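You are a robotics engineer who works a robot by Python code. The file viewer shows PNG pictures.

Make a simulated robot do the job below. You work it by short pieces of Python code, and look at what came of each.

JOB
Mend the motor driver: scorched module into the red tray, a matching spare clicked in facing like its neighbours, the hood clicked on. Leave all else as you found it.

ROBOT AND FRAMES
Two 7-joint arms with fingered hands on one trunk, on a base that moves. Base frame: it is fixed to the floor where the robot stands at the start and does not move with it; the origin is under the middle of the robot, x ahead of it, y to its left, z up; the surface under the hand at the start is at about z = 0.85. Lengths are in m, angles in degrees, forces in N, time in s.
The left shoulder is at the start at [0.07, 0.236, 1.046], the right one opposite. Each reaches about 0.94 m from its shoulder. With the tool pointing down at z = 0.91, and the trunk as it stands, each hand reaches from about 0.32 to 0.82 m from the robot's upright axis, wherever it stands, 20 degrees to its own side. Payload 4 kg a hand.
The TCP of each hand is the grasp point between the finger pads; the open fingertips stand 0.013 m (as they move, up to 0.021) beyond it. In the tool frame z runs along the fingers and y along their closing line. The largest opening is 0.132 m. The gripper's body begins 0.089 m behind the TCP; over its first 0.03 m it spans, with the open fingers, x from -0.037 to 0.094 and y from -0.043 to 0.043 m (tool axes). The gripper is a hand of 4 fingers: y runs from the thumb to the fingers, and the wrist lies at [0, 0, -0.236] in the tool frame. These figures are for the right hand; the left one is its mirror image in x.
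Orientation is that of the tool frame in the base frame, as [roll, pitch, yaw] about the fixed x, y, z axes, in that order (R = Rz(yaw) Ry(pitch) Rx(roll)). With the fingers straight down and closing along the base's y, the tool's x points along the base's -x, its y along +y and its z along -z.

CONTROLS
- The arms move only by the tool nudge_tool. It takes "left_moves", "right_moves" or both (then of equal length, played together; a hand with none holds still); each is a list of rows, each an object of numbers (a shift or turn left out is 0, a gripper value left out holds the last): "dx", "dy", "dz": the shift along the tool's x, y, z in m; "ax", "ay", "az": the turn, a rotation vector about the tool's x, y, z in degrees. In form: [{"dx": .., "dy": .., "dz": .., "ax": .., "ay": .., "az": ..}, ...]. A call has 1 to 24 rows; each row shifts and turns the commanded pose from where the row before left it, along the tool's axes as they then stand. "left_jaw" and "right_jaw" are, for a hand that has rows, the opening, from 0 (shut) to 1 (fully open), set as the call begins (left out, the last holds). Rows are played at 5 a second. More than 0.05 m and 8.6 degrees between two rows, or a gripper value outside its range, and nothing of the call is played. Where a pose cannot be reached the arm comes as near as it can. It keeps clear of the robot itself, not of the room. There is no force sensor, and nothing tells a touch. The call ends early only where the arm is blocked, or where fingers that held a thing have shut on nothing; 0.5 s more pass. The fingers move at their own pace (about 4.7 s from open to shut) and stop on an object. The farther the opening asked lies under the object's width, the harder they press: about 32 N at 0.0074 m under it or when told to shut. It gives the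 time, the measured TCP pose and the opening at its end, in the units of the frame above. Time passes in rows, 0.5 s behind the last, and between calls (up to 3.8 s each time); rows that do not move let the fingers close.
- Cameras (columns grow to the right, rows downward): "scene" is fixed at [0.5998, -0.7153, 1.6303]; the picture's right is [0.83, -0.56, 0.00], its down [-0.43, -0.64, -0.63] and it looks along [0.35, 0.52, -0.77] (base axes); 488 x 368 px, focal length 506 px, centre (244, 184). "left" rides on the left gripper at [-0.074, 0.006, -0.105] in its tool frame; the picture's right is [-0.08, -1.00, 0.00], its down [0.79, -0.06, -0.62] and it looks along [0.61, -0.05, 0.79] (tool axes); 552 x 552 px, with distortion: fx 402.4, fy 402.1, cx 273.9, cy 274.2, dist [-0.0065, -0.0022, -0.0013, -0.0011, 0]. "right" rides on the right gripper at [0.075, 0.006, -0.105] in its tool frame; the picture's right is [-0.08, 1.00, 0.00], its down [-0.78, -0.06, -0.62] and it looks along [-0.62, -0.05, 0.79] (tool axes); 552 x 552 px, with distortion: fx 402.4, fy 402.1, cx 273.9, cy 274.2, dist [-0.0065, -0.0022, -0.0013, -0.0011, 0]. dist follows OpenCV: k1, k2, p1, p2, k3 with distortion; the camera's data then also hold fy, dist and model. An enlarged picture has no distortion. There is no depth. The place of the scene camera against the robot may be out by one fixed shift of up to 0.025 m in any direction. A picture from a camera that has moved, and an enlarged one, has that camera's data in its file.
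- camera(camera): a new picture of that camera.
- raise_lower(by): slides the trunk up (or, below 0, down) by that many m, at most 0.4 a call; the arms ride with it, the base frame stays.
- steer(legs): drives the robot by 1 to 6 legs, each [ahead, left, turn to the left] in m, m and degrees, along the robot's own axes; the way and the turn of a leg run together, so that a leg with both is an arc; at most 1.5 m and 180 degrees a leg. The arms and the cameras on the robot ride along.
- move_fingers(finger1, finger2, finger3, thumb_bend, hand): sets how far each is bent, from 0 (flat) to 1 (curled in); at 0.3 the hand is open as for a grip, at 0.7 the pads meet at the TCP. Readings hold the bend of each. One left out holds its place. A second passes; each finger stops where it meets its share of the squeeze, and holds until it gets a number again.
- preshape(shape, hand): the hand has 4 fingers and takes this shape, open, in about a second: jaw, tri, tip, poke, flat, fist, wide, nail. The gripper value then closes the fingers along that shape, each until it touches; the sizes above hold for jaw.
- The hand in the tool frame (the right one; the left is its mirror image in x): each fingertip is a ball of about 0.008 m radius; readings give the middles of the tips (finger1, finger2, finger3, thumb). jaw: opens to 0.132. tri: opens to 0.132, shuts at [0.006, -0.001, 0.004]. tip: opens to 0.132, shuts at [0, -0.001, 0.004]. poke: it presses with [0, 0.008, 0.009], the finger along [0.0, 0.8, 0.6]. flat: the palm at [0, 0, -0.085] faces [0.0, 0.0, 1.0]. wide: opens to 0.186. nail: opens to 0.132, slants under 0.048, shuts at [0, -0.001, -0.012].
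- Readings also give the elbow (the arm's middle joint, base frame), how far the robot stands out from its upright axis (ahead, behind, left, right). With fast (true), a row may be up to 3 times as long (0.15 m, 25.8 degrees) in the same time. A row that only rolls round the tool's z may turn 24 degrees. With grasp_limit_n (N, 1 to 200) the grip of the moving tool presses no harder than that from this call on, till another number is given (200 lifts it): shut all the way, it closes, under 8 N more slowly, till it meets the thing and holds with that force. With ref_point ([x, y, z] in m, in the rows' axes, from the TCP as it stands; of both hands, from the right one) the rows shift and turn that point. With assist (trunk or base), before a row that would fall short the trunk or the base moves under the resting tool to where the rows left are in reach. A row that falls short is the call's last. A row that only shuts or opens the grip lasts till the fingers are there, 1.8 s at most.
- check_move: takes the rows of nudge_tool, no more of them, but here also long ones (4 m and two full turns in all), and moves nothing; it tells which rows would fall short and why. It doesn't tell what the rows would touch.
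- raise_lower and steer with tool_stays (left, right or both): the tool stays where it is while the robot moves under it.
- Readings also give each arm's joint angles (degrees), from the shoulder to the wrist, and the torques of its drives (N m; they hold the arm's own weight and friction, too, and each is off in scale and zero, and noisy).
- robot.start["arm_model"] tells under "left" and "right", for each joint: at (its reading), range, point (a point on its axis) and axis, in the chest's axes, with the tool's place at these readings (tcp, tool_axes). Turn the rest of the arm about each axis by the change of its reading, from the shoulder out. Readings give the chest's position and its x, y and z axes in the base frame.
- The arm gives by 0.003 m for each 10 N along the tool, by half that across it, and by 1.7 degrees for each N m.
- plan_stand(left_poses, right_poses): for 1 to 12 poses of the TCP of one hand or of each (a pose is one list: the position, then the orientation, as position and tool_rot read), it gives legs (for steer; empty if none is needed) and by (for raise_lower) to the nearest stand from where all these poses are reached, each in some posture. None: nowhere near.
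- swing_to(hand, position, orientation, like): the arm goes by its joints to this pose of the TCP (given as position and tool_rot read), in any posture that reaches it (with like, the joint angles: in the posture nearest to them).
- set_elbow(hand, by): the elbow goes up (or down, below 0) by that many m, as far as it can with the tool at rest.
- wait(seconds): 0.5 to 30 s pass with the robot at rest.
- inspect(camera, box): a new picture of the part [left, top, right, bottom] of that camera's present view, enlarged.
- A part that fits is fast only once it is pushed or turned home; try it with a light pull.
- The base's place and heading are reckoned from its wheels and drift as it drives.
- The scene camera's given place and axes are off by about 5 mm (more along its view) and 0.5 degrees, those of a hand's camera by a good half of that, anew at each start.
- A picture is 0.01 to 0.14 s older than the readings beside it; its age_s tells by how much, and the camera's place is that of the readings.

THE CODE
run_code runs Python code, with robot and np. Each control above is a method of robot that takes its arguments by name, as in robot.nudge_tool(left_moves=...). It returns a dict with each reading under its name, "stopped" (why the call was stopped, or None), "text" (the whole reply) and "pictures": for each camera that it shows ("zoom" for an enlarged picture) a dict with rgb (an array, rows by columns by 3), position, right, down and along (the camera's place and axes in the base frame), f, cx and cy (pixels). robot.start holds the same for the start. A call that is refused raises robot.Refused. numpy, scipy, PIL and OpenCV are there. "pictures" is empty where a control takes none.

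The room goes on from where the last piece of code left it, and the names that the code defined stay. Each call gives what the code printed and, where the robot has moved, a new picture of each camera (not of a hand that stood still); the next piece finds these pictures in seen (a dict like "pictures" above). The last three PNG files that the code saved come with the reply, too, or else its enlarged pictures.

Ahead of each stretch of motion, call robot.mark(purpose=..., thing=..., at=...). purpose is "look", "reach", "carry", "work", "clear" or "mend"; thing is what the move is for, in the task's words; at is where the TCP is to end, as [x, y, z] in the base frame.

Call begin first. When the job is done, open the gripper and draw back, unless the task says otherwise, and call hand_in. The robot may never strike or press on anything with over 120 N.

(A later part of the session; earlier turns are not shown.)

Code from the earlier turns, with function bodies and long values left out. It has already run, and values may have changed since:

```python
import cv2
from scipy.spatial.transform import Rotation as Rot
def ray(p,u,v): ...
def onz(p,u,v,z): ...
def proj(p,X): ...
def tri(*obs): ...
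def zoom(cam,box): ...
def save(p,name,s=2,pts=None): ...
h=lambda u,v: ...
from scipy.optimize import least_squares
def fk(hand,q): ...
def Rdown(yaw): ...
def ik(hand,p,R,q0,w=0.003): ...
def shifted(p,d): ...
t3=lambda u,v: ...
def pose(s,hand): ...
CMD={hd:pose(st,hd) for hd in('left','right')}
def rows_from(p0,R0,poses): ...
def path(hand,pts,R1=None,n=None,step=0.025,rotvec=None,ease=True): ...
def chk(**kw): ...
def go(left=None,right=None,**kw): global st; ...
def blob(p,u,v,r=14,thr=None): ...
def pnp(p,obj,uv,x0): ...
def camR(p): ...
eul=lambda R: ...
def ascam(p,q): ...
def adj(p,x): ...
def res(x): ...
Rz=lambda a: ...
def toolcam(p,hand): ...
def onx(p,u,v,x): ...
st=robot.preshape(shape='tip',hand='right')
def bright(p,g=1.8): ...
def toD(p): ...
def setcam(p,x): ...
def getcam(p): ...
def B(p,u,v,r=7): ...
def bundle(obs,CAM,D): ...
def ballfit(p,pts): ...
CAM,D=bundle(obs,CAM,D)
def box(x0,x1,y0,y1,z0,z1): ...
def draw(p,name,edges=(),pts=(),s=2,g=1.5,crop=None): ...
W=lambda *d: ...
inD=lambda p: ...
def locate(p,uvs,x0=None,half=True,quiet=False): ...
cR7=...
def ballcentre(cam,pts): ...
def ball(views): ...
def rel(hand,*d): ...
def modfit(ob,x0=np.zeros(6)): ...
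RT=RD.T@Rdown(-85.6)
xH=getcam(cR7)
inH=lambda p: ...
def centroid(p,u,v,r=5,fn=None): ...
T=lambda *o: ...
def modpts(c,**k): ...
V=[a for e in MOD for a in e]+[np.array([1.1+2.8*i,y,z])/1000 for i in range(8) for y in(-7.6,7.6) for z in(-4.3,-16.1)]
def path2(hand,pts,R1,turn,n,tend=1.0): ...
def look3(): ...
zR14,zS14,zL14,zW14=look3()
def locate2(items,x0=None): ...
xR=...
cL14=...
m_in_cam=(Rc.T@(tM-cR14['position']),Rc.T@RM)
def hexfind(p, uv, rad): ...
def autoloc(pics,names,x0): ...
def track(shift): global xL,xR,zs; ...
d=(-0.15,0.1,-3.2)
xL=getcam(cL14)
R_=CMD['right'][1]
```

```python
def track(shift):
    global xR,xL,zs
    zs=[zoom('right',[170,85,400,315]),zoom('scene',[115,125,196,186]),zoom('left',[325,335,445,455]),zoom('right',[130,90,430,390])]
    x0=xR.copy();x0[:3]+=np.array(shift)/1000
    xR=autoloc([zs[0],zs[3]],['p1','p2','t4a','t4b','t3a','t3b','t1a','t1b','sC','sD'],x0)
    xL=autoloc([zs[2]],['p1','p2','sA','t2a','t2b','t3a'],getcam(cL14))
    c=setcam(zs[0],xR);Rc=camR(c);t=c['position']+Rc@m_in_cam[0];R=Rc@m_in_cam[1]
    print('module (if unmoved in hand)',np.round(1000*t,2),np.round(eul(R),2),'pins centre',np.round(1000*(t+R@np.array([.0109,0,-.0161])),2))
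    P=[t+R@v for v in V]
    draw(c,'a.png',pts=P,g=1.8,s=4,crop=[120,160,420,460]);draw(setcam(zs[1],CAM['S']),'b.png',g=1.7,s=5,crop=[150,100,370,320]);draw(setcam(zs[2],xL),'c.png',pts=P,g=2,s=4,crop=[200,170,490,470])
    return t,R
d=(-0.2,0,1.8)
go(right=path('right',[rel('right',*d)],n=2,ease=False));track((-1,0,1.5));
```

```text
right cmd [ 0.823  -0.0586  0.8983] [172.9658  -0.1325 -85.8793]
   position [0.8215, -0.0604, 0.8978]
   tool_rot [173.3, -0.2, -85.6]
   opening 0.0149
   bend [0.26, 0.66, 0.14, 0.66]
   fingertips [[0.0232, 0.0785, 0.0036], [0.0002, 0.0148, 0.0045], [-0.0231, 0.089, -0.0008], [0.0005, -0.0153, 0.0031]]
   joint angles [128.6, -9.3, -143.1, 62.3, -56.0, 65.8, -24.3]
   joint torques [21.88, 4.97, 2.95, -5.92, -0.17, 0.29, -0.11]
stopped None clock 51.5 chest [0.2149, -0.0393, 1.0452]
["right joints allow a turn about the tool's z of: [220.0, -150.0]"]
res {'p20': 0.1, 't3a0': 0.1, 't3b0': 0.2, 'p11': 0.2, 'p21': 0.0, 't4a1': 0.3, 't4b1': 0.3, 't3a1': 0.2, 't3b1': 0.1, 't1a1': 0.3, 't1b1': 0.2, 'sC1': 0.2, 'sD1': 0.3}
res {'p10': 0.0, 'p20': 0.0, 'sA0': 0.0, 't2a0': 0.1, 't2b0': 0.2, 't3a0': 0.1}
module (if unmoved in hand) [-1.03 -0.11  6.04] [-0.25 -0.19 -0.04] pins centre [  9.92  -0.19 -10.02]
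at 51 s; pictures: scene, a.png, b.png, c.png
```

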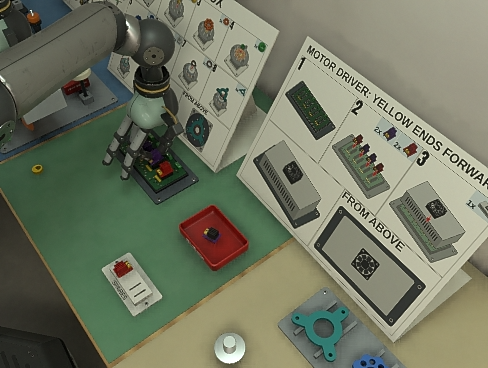

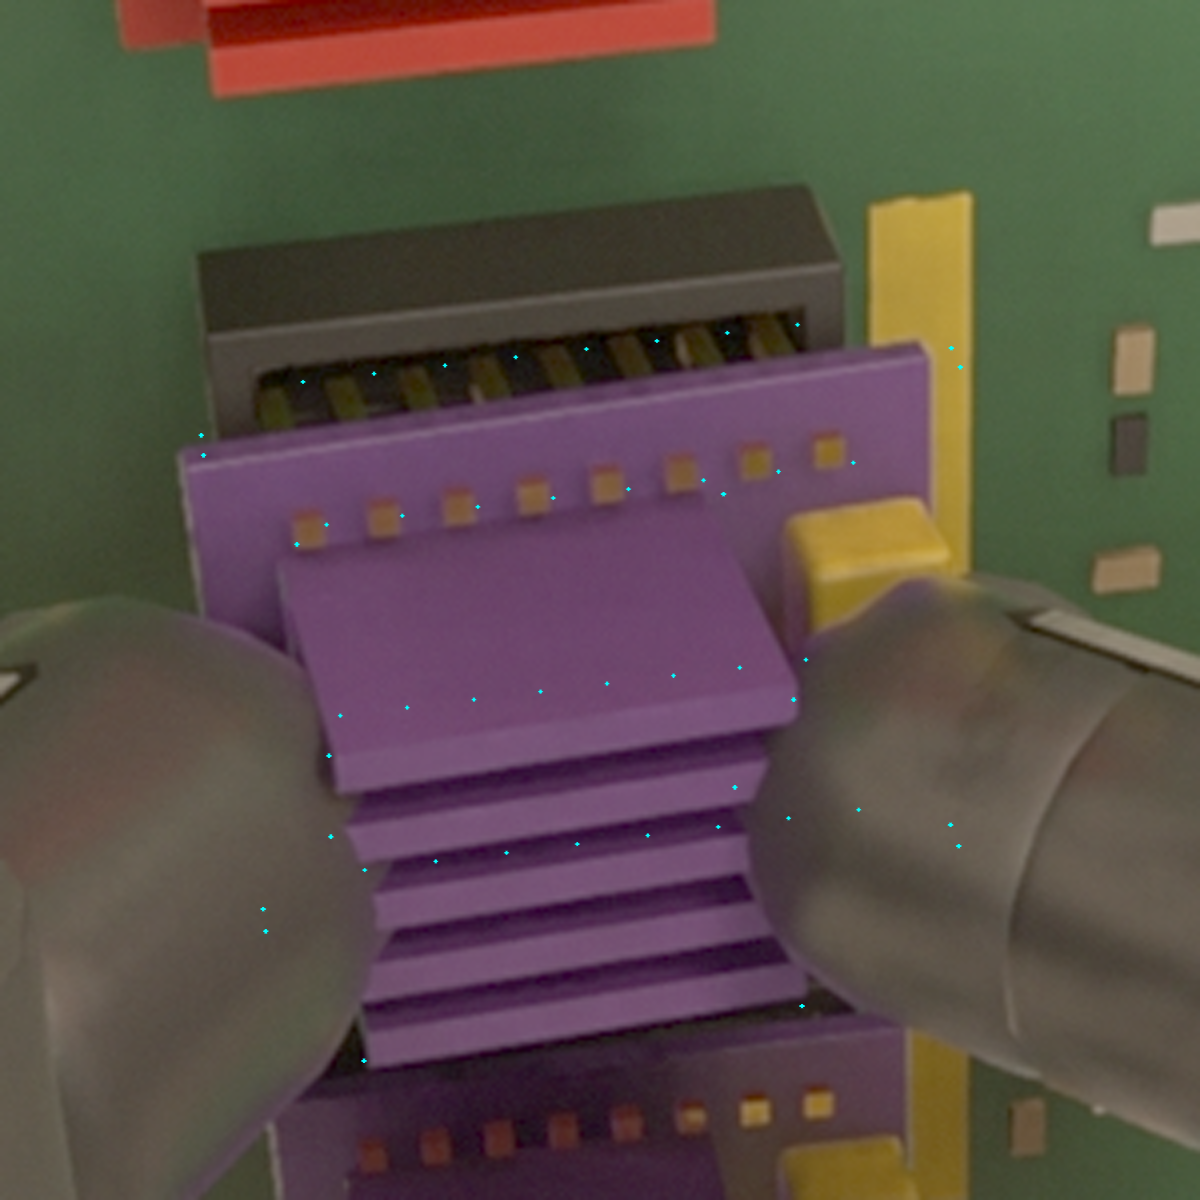

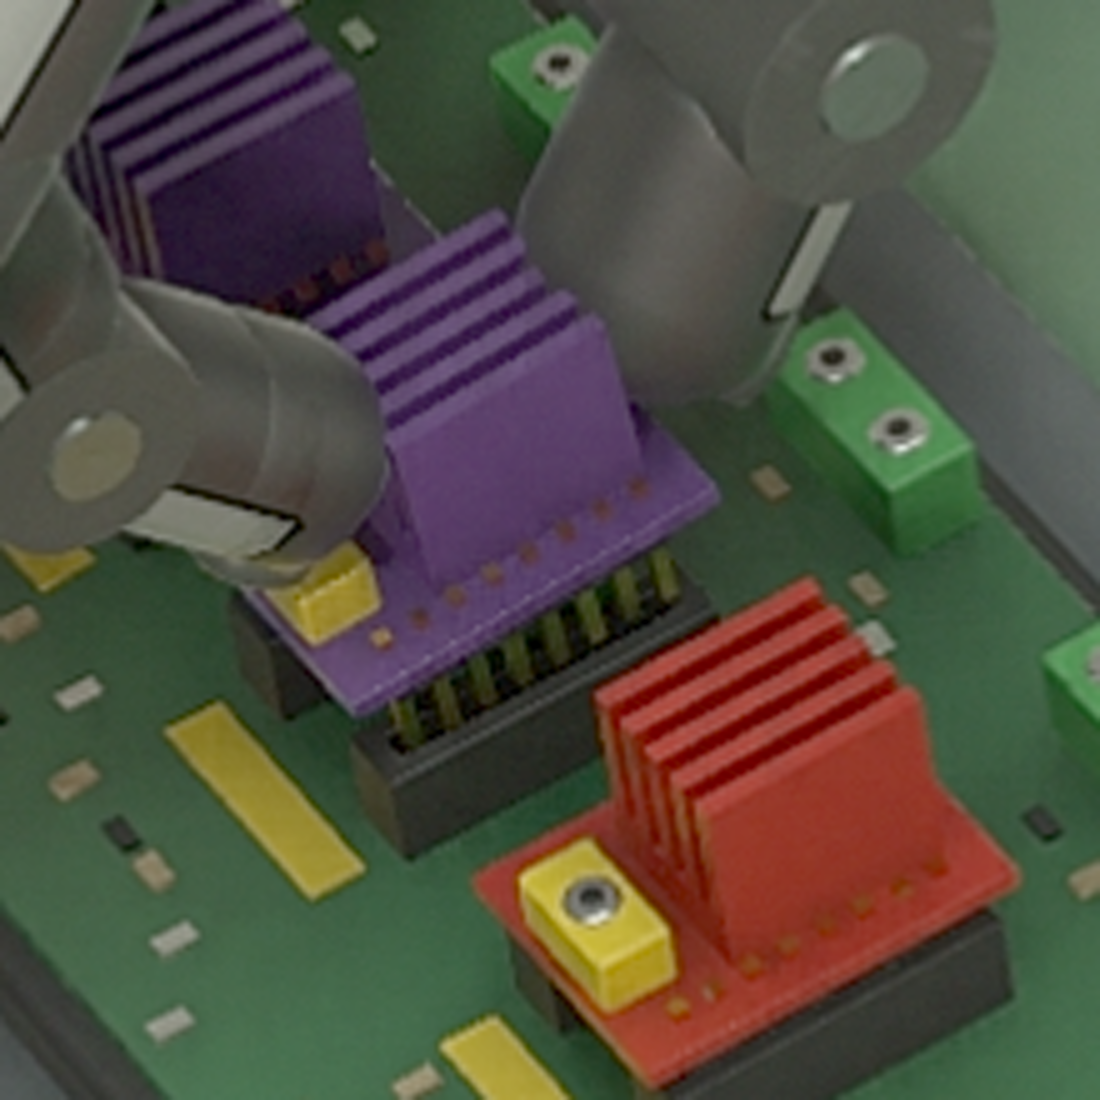

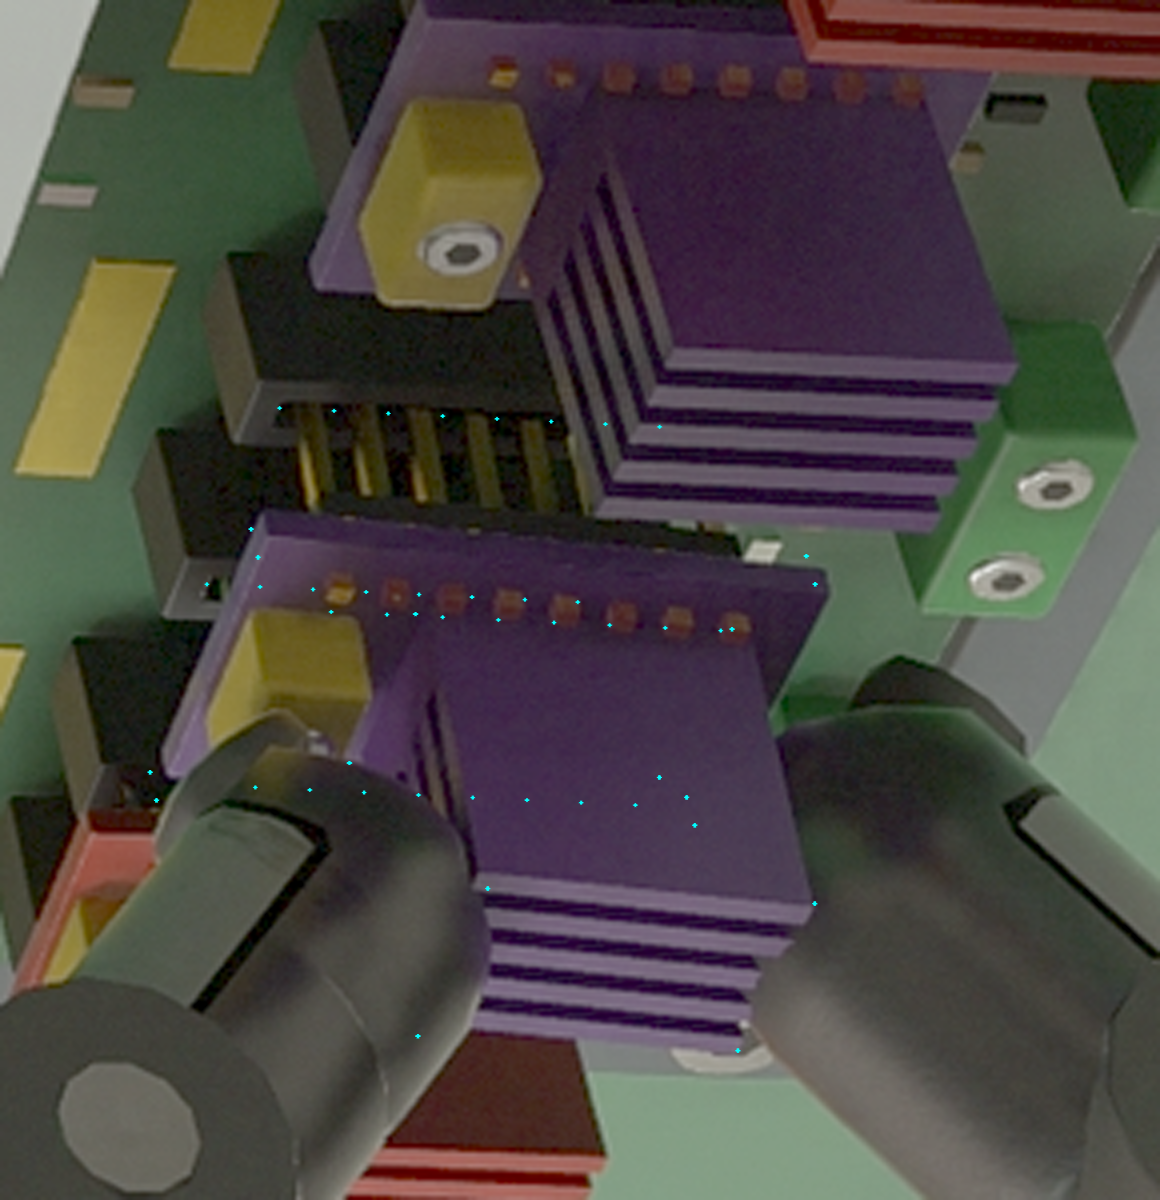

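```python
cr=lambda u,v:((u+.5)/2+240-.5,(v+.5)/2+320-.5);cl=lambda u,v:((u+.5)/2+400-.5,(v+.5)/2+340-.5)
def fit2(r,l):
    t,R=modfit(modpts(setcam(zs[0],xR),**{k:cr(*v) for k,v in r.items()})+modpts(setcam(zs[2],xL),**{k:cl(*v) for k,v in l.items()}))
    for P in[(1.1,-7.6,-16),(20.7,-7.6,-16),(1.1,7.6,-16),(20.7,7.6,-16)]:print(np.round(1000*t+R@np.array(P),2))
    return t,R
tM,RM=fit2(dict(pcbFm=(929,357),pcbBm=(182,469),hsFm=(797,682),hsBm=(335,755),hsFp=(806,991),hsBp=(368,1067),pad1m=(828,454),pad8m=(309,533)),dict(lowFp=(262,511),lowBp=(824,571),hsFp=(478,873),hsBp=(812,902),hsBm=(742,1052),pad1p=(341,594),pad8p=(735,631)))
c=setcam(zs[0],xR);Rc=camR(c);m_in_cam=(Rc.T@(tM-c['position']),Rc.T@RM)
```

```text
module t [-0.59 -0.07  4.94] rpy [ 0.49 -3.73  0.31] rms 0.7 max 1.94
[  1.59  -7.52 -11.02]
[21.15 -7.42 -9.74]
[  1.5    7.67 -10.89]
[21.06  7.78 -9.62]
at 51 s; pictures: none, as the robot has not moved
```

```python
R_=CMD['right'][1]
go(right=[(rel('right',-0.4,0,-0.3),R_),(rel('right',-0.4,0,-1.5),R_),(rel('right',-0.1,0,-2.8),R_),(rel('right',0.3,0,-4.2),R_)]);track((0,0,-3));
```

```text
right cmd [ 0.8233 -0.0586  0.8941] [172.9658  -0.1325 -85.8793]
   position [0.8207, -0.0603, 0.8958]
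   tool_rot [173.3, -0.1, -85.6]
   opening 0.0146
   bend [0.26, 0.66, 0.14, 0.66]
   fingertips [[0.0232, 0.0785, 0.0036], [0.0001, 0.0157, 0.006], [-0.0231, 0.089, -0.0008], [0.0001, -0.0146, 0.0035]]
   joint angles [128.2, -9.4, -143.1, 62.1, -55.9, 65.7, -24.2]
   joint torques [18.08, 3.21, 1.85, -5.67, 0.31, -0.18, -0.13]
stopped None clock 52.6 chest [0.2139, -0.0377, 1.0451]
["right joints allow a turn about the tool's z of: [220.0, -150.0]"]
res {'p20': 0.1, 't3a0': 0.2, 't3b0': 0.0, 'p11': 0.2, 'p21': 0.0, 't4a1': 0.1, 't4b1': 0.2, 't3a1': 0.2, 't3b1': 0.2, 't1a1': 0.2, 't1b1': 0.0, 'sC1': 0.1, 'sD1': 0.2}
res {'p10': 0.0, 'p20': 9.3, 'sA0': 0.0, 't2a0': 1.9, 't2b0': 0.1, 't3a0': 5.7}
module (if unmoved in hand) [-0.89  0.09  3.25] [ 0.55 -3.72  0.24] pins centre [ 11.03   0.29 -12.11]
at 53 s; pictures: scene, a.png, b.png, c.png
```

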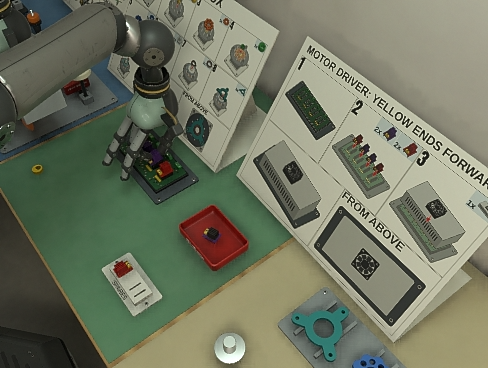

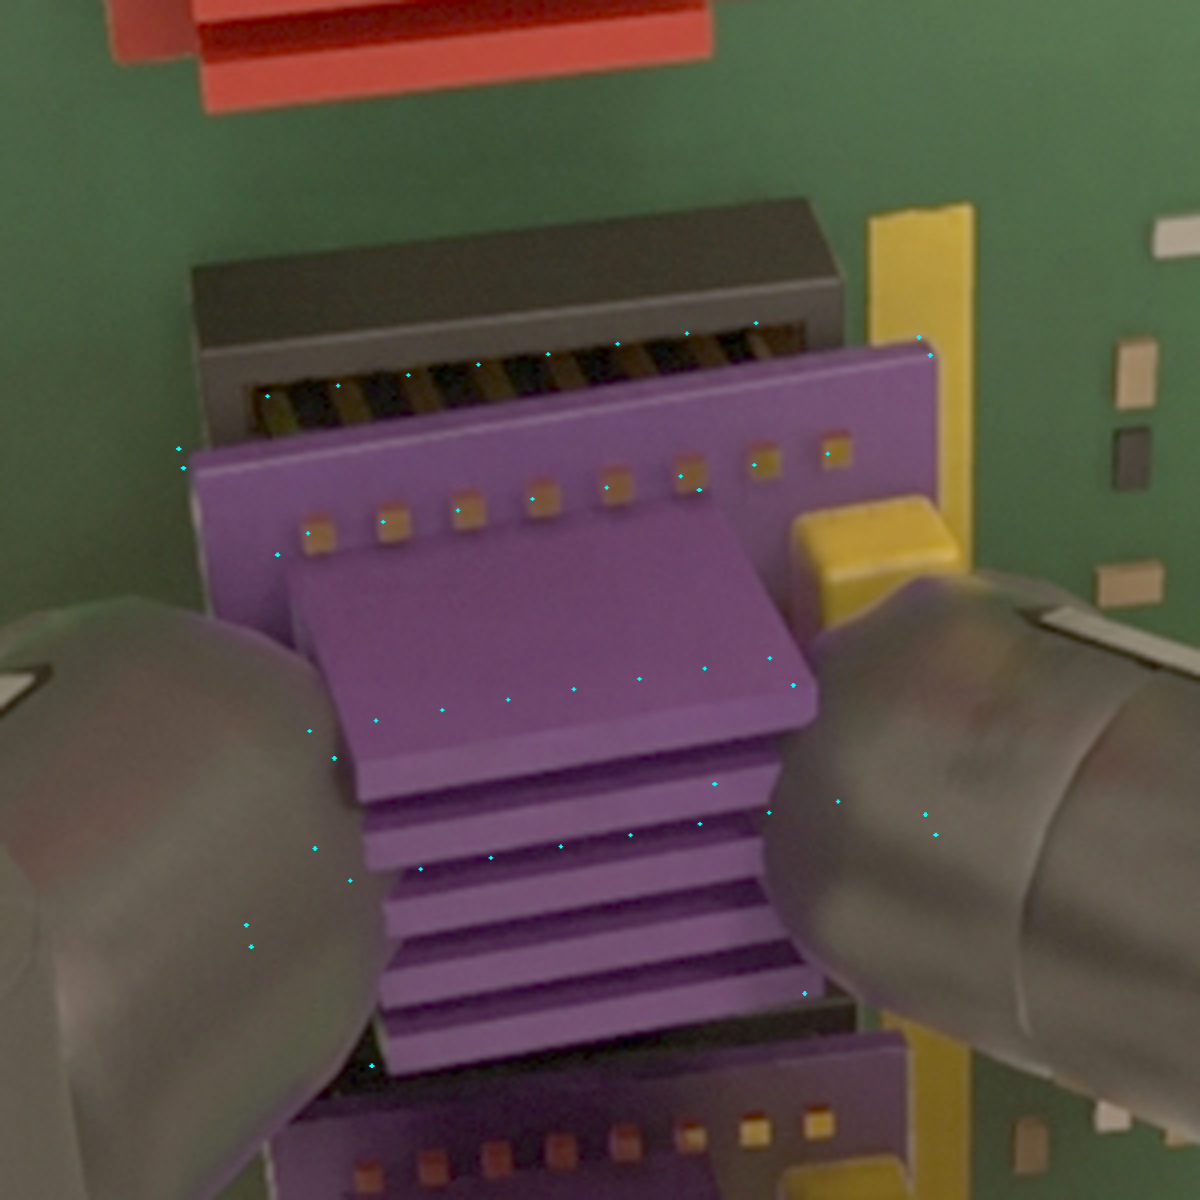

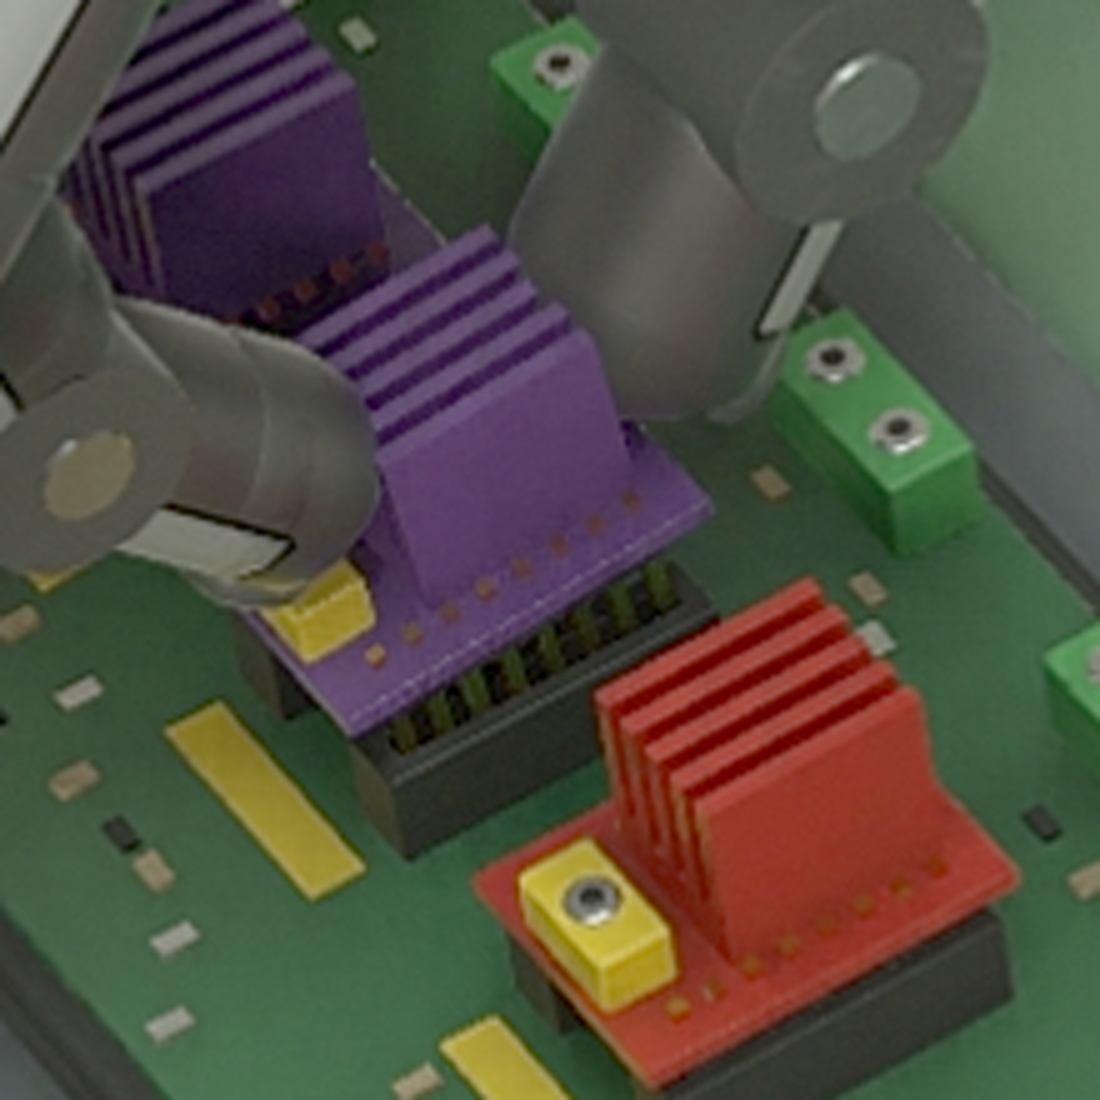

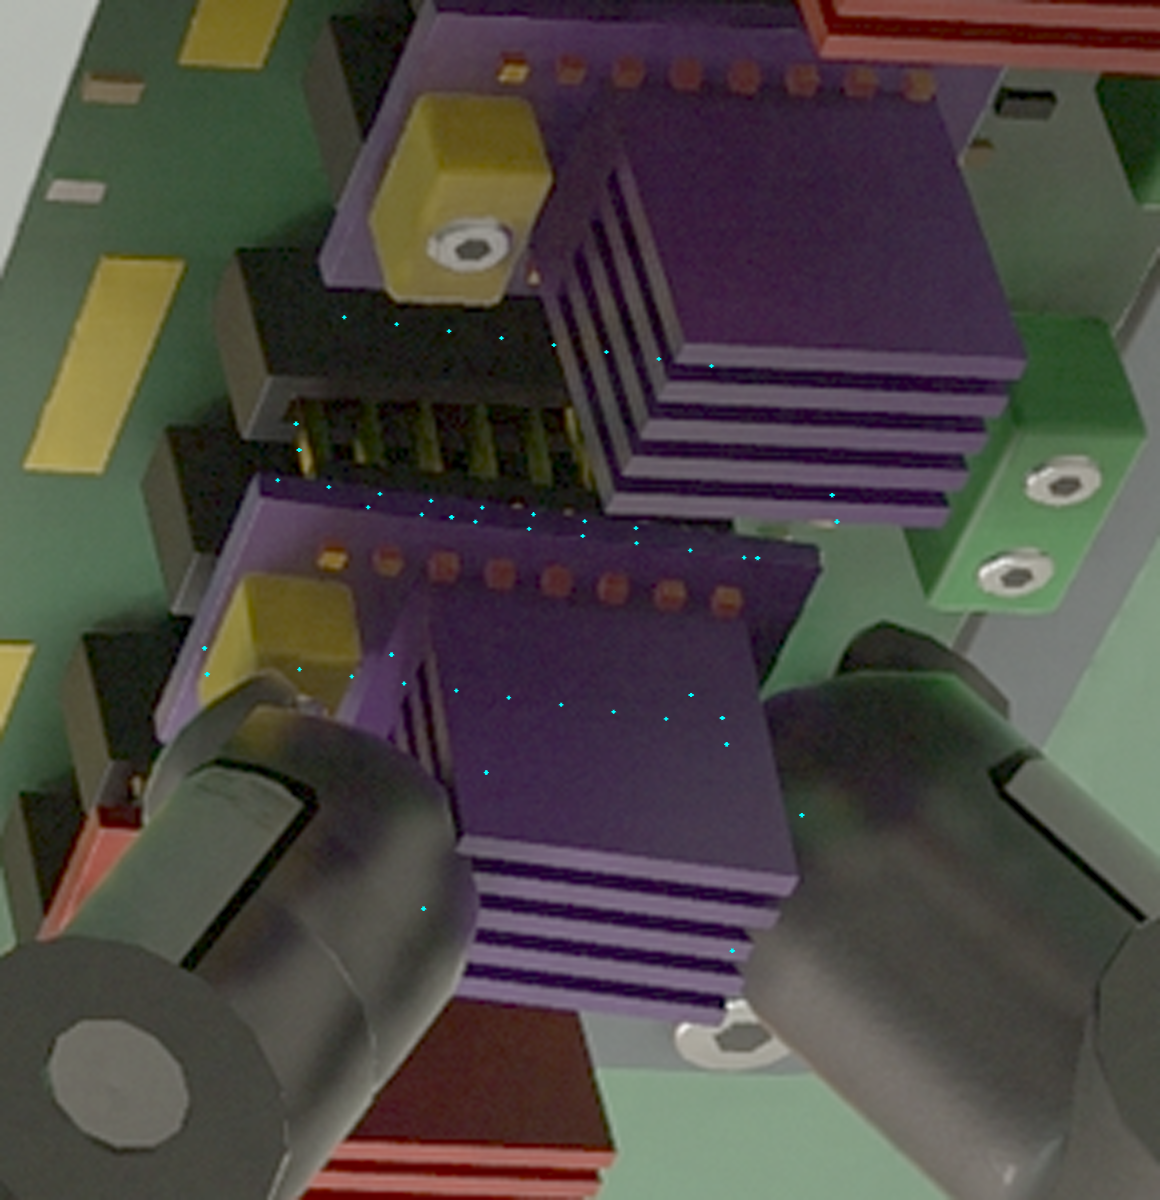

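```python
def track(shift):
    global xR,xL,zs
    zs=[zoom('right',[170,85,400,315]),zoom('scene',[115,125,196,186]),zoom('left',[325,335,445,455]),zoom('right',[130,90,430,390])]
    x0=xR.copy();x0[:3]+=np.array(shift)/1000
    xR=autoloc([zs[0],zs[3]],['p1','p2','t4a','t4b','t3a','t3b','t1a','t1b','sC','sD'],x0)
    # left camera: small image shift against picture 14
    g=lambda p:p['rgb'].astype(np.float32).mean(2)
    d={}
    for n in('p1','p2','sA','t2a','t2b','t3a'):
        u,v=proj(cL14,D[n]);a,b=int(round(u)),int(round(v))
        M=cv2.matchTemplate(g(zs[2])[b-24:b+25,a-24:a+25],g(zL14)[b-12:b+13,a-12:a+13],cv2.TM_CCOEFF_NORMED);M=cv2.resize(M,None,fx=10,fy=10,interpolation=cv2.INTER_CUBIC);j,i=np.unravel_index(M.argmax(),M.shape)
        d[n]=(u+(i+.5)/10-12.5,v+(j+.5)/10-12.5)
    x14=getcam(cL14)
    s=least_squares(lambda x:np.r_[np.concatenate([proj(setcam(zs[2],x14+x),D[n])-uv for n,uv in d.items()]),x[:3]*300],np.zeros(6),x_scale=1e-3);xL=x14+s.x
    c=setcam(zs[0],xR);Rc=camR(c);t=c['position']+Rc@m_in_cam[0];R=Rc@m_in_cam[1]
    print('module (if unmoved in hand)',np.round(1000*t,2),np.round(eul(R),2))
    draw(c,'a.png',pts=V,g=1.8,s=4,crop=[120,160,420,460]);draw(setcam(zs[1],CAM['S']),'b.png',pts=V[:48],g=1.7,s=5,crop=[150,100,370,320]);draw(setcam(zs[2],xL),'c.png',pts=V,g=2,s=4,crop=[200,170,490,470])
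    return t,R
R_=CMD['right'][1]
go(right=[(rel('right',1.0,0,-0.2),R_),(rel('right',1.9,0,-0.8),R_),(rel('right',2.3,0,-1.8),R_),(rel('right',2.5,0,-3.0),R_)]);track((2,0,-2));
```

```text
right cmd [ 0.8258 -0.0584  0.8911] [172.9658  -0.1325 -85.8793]
   position [0.824, -0.0599, 0.8946]
   tool_rot [172.8, -0.2, -85.8]
   opening 0.0151
   bend [0.26, 0.65, 0.14, 0.67]
   fingertips [[0.0232, 0.0785, 0.0036], [-0.0001, 0.0156, 0.0045], [-0.0231, 0.089, -0.0008], [-0.0001, -0.0127, 0.0023]]
   joint angles [127.7, -10.1, -144.0, 60.9, -55.7, 66.7, -24.5]
   joint torques [17.11, 4.08, 1.58, -5.64, 0.52, -1.08, -0.13]
stopped None clock 53.6 chest [0.2123, -0.0382, 1.0461]
["right joints allow a turn about the tool's z of: [220.0, -150.0]"]
res {'p20': 0.2, 't3a0': 0.2, 't3b0': 0.0, 'p11': 0.1, 'p21': 0.1, 't4a1': 0.3, 't4b1': 0.1, 't3a1': 0.2, 't3b1': 0.1, 't1a1': 0.2, 't1b1': 0.2, 'sC1': 0.1, 'sD1': 0.1}
module (if unmoved in hand) [0.93 0.08 1.84] [ 0.47 -3.46  0.19]
at 54 s; pictures: scene, a.png, b.png, c.png
```

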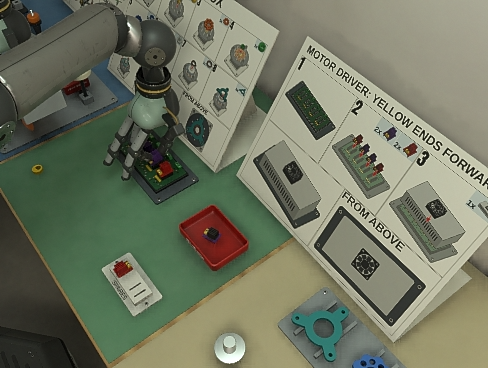

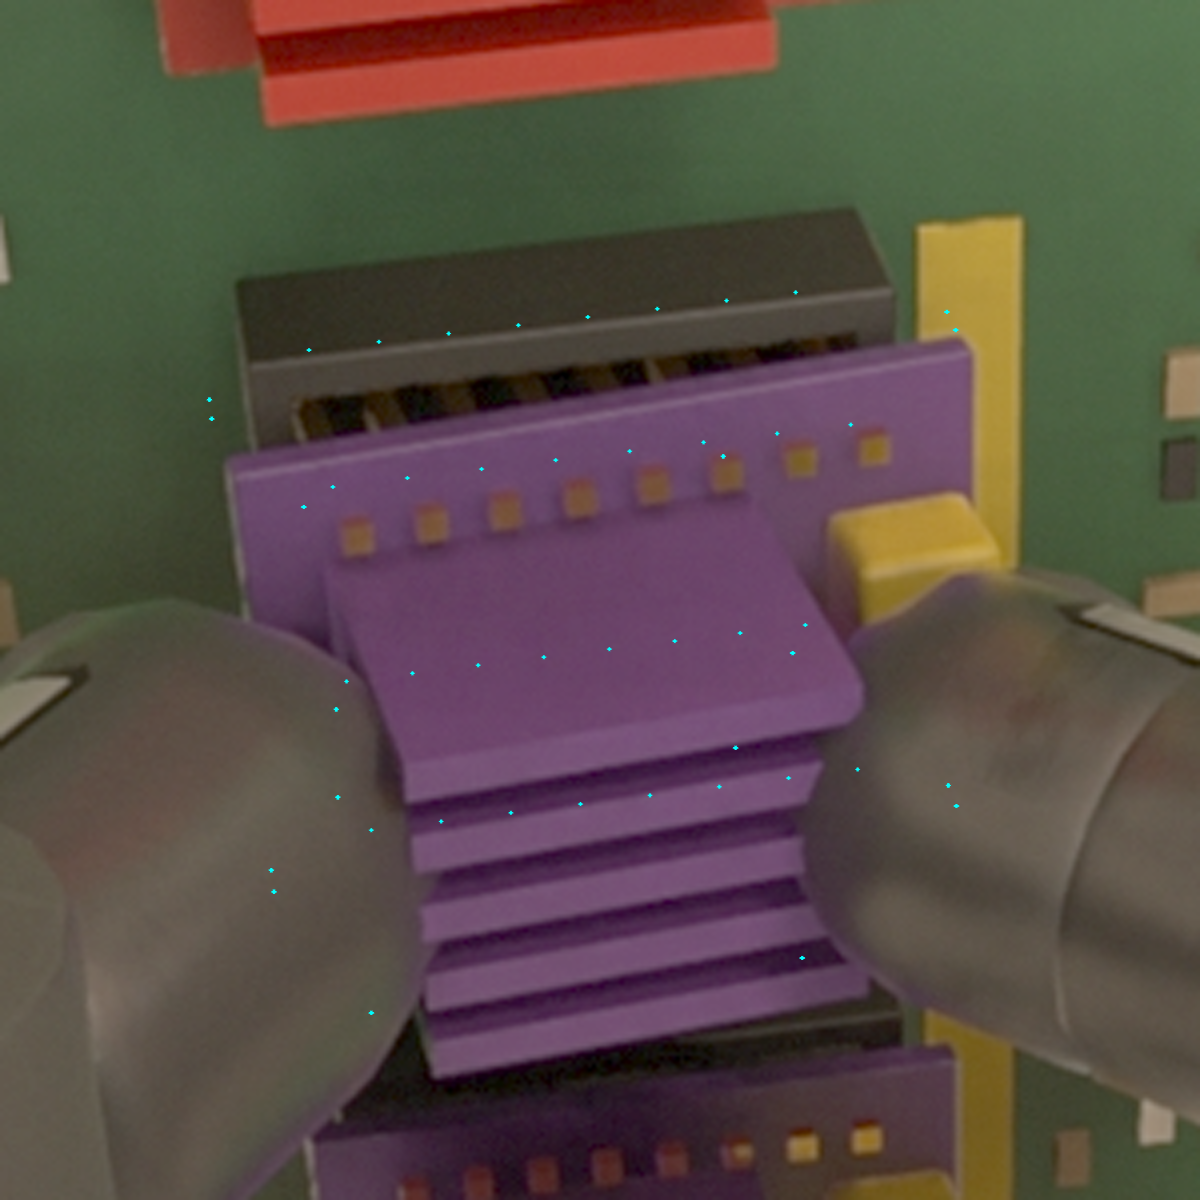

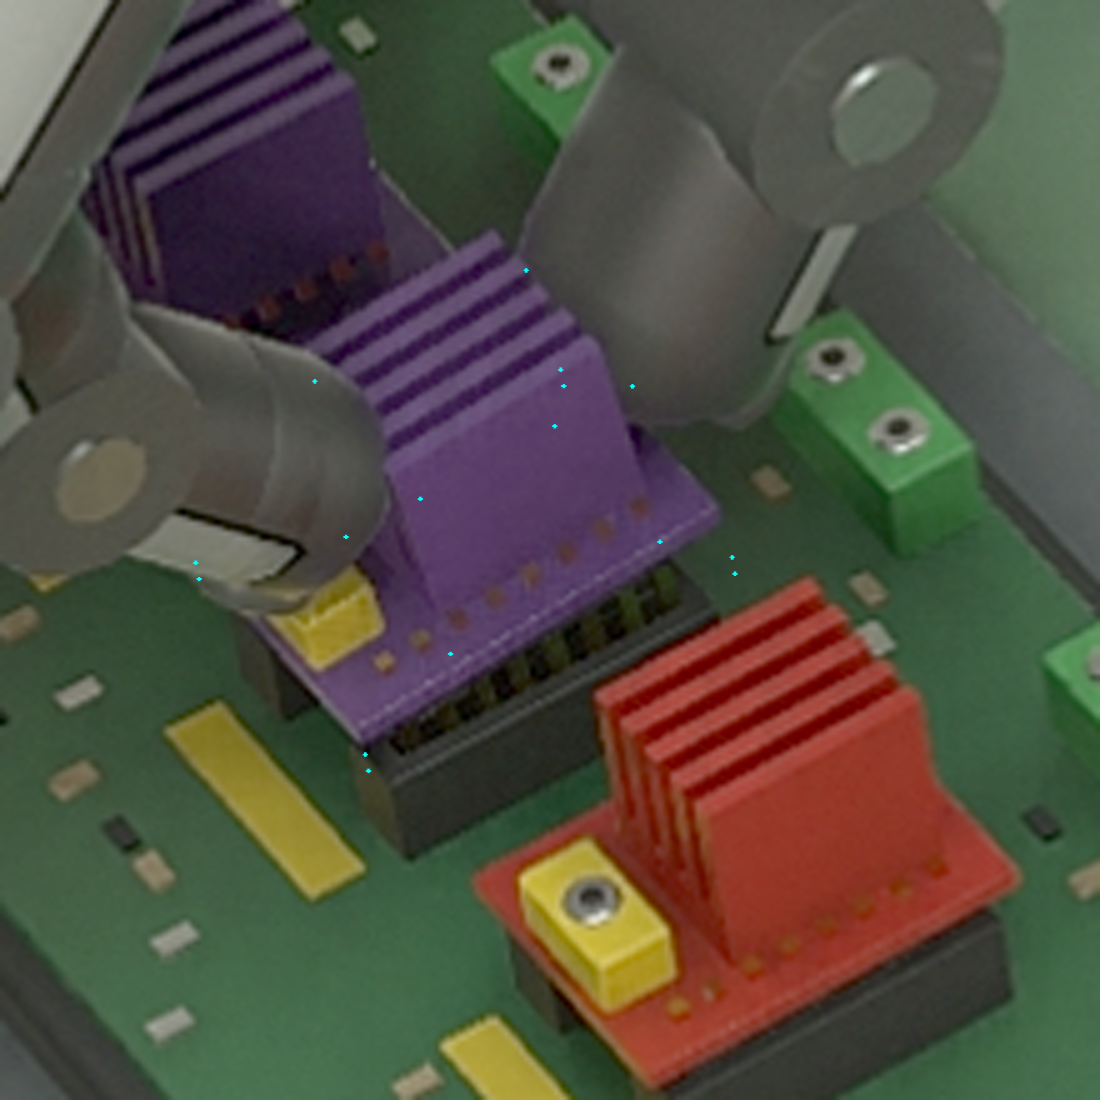

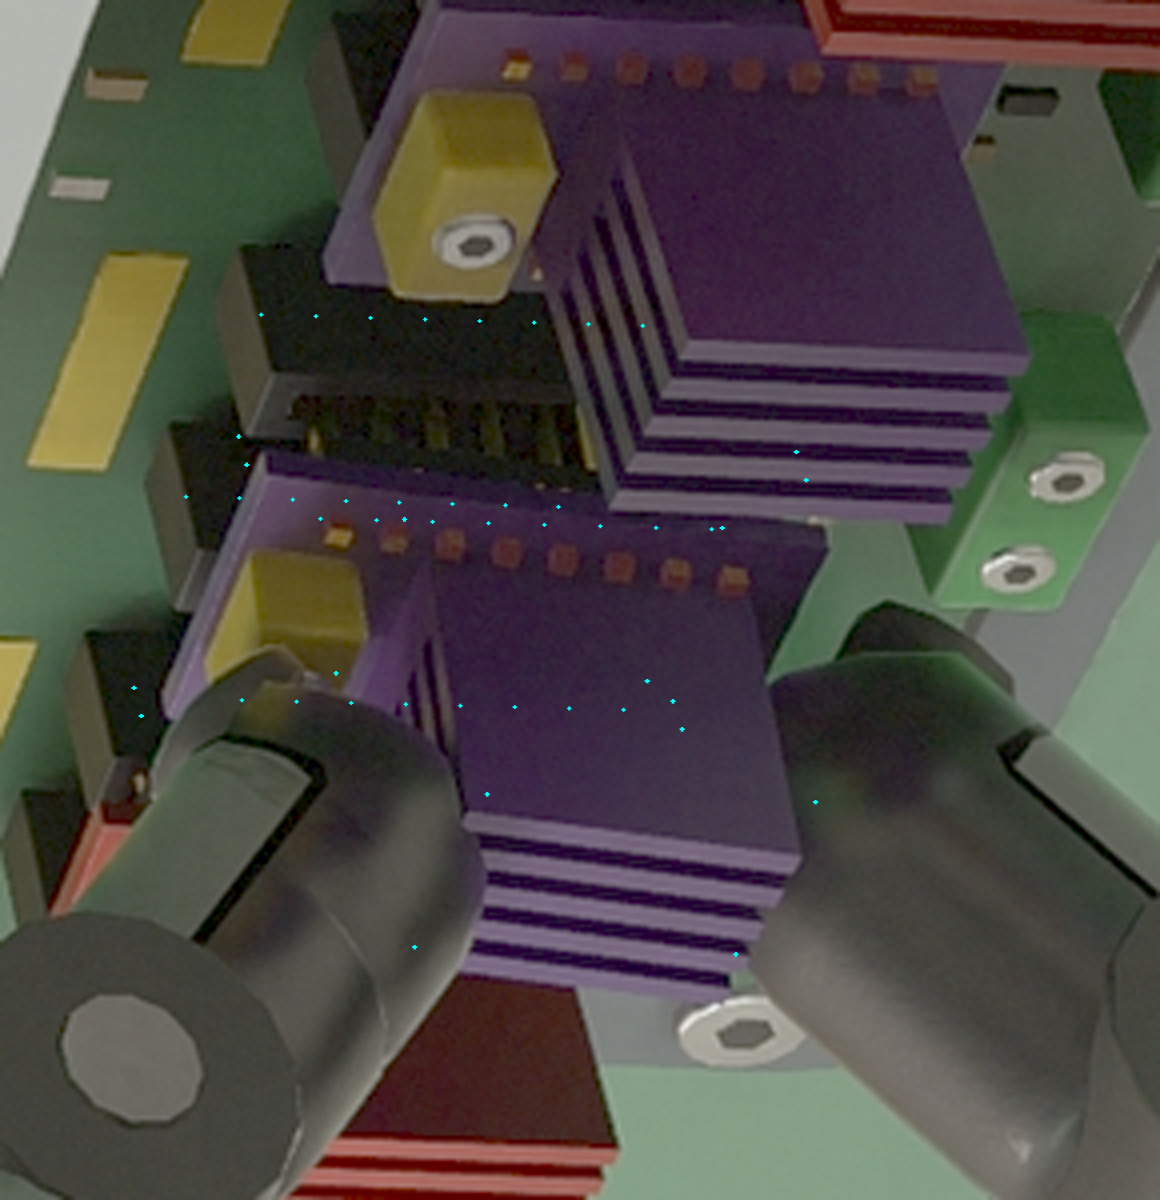

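```python
tM,RM=fit2(dict(pcbFm=(973,351),pcbBm=(229,476),hsFm=(863,678),hsBm=(403,765),hsBp=(437,1079),pad1m=(874,451),pad8m=(358,540)),dict(lowFp=(262,451),lowBp=(823,530),hsFp=(470,812),hsBp=(801,857),hsBm=(729,1001),pad1p=(339,539),pad8p=(734,584)))
def trueTCP():
    Rc=Rot.from_rotvec(xR[3:]).as_matrix();Rh=Rc@Rot.from_rotvec(xH[3:]).as_matrix().T;p=xR[:3]-Rh@xH[:3]
    print('true TCP',np.round(1000*p,2),'tilt',np.round(eul(Rh),2),'cmd',inD(CMD['right'][0]),'tips',[np.round(1000*(p+Rh@RT@np.array(st['right_fingertips'][i])),1) for i in(1,3)]);return p,Rh
trueTCP()
R_=CMD['right'][1]
go(right=[(rel('right',-0.7,0,1.5),R_),(rel('right',-1.3,0,3),R_),(rel('right',-1.3,0,3.5),R_)],right_jaw=0.025/0.132)
go(right=path('right',[W(16.5,6.3,35)],Rdown(-85.6),n=4))
xR=getcam(cR7);track((0,0.5,2));trueTCP();
```

```text
module t [-0.7   0.7   1.22] rpy [ 0.06 -6.35 -0.79] rms 1.73 max 3.72
[  2.05  -6.92 -14.56]
[ 21.53  -7.19 -12.4 ]
[  2.26   8.28 -14.55]
[ 21.74   8.01 -12.38]
true TCP [14.99  0.07 13.5 ] tilt [-0.1   7.4  -0.28] cmd [19.16  5.78 12.94] tips [array([-1.1,  0.2, 11. ]), array([27.3,  0.1,  9.6])]
right cmd [ 0.8245 -0.0585  0.8946] [172.9658  -0.1325 -85.8793]
   position [0.8235, -0.0598, 0.8935]
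   tool_rot [172.9, -0.2, -85.8]
   opening 0.0237
   bend [0.26, 0.62, 0.14, 0.64]
   fingertips [[0.0232, 0.0785, 0.0036], [-0.0003, 0.0207, 0.0051], [-0.0231, 0.089, -0.0008], [-0.0004, -0.0175, 0.0021]]
   joint angles [127.9, -9.7, -143.5, 61.6, -55.8, 65.9, -24.3]
   joint torques [21.26, 4.84, 2.83, -6.28, 0.02, 0.09, -0.08]
stopped None clock 54.6 chest [0.2156, -0.0379, 1.0443]
["right joints allow a turn about the tool's z of: [220.0, -150.0]"]
right cmd [ 0.8231 -0.0581  0.9132] [180.    0.  -85.6]
   position [0.8205, -0.0587, 0.9134]
   tool_rot [-180.0, 0.1, -85.5]
   opening 0.0257
   bend [0.04, 0.63, 0.08, 0.62]
   fingertips [[0.0233, 0.0976, -0.008], [-0.0013, 0.02, 0.0055], [-0.0224, 0.0954, -0.0058], [-0.001, -0.0227, 0.0033]]
   joint angles [130.7, -3.1, -133.5, 70.0, -60.4, 52.8, -22.9]
   joint torques [21.18, 4.54, 4.29, -5.95, 0.12, -0.03, -0.08]
stopped None clock 55.9 chest [0.214, -0.0379, 1.0464]
["right joints allow a turn about the tool's z of: [210.0, -160.0]"]
res {'p20': 0.0, 't4a0': 0.1, 't3a0': 0.1, 't3b0': 0.0, 'p11': 0.1, 'p21': 0.2, 't4a1': 0.1, 't3a1': 0.0, 't3b1': 0.1, 't1a1': 0.2, 't1b1': 0.1, 'sC1': 0.2, 'sD1': 0.2}
module (if unmoved in hand) [ 0.26  0.77 18.16] [  0.86 -10.65   0.31]
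true TCP [12.75  0.71 31.49] tilt [ 0.34  0.22 -0.07] cmd [16.5  6.3 35. ] tips [array([-7.3,  2.1, 26.1]), array([35.4,  1.7, 28.1])]
at 56 s; pictures: scene, right, a.png, b.png, c.png
```

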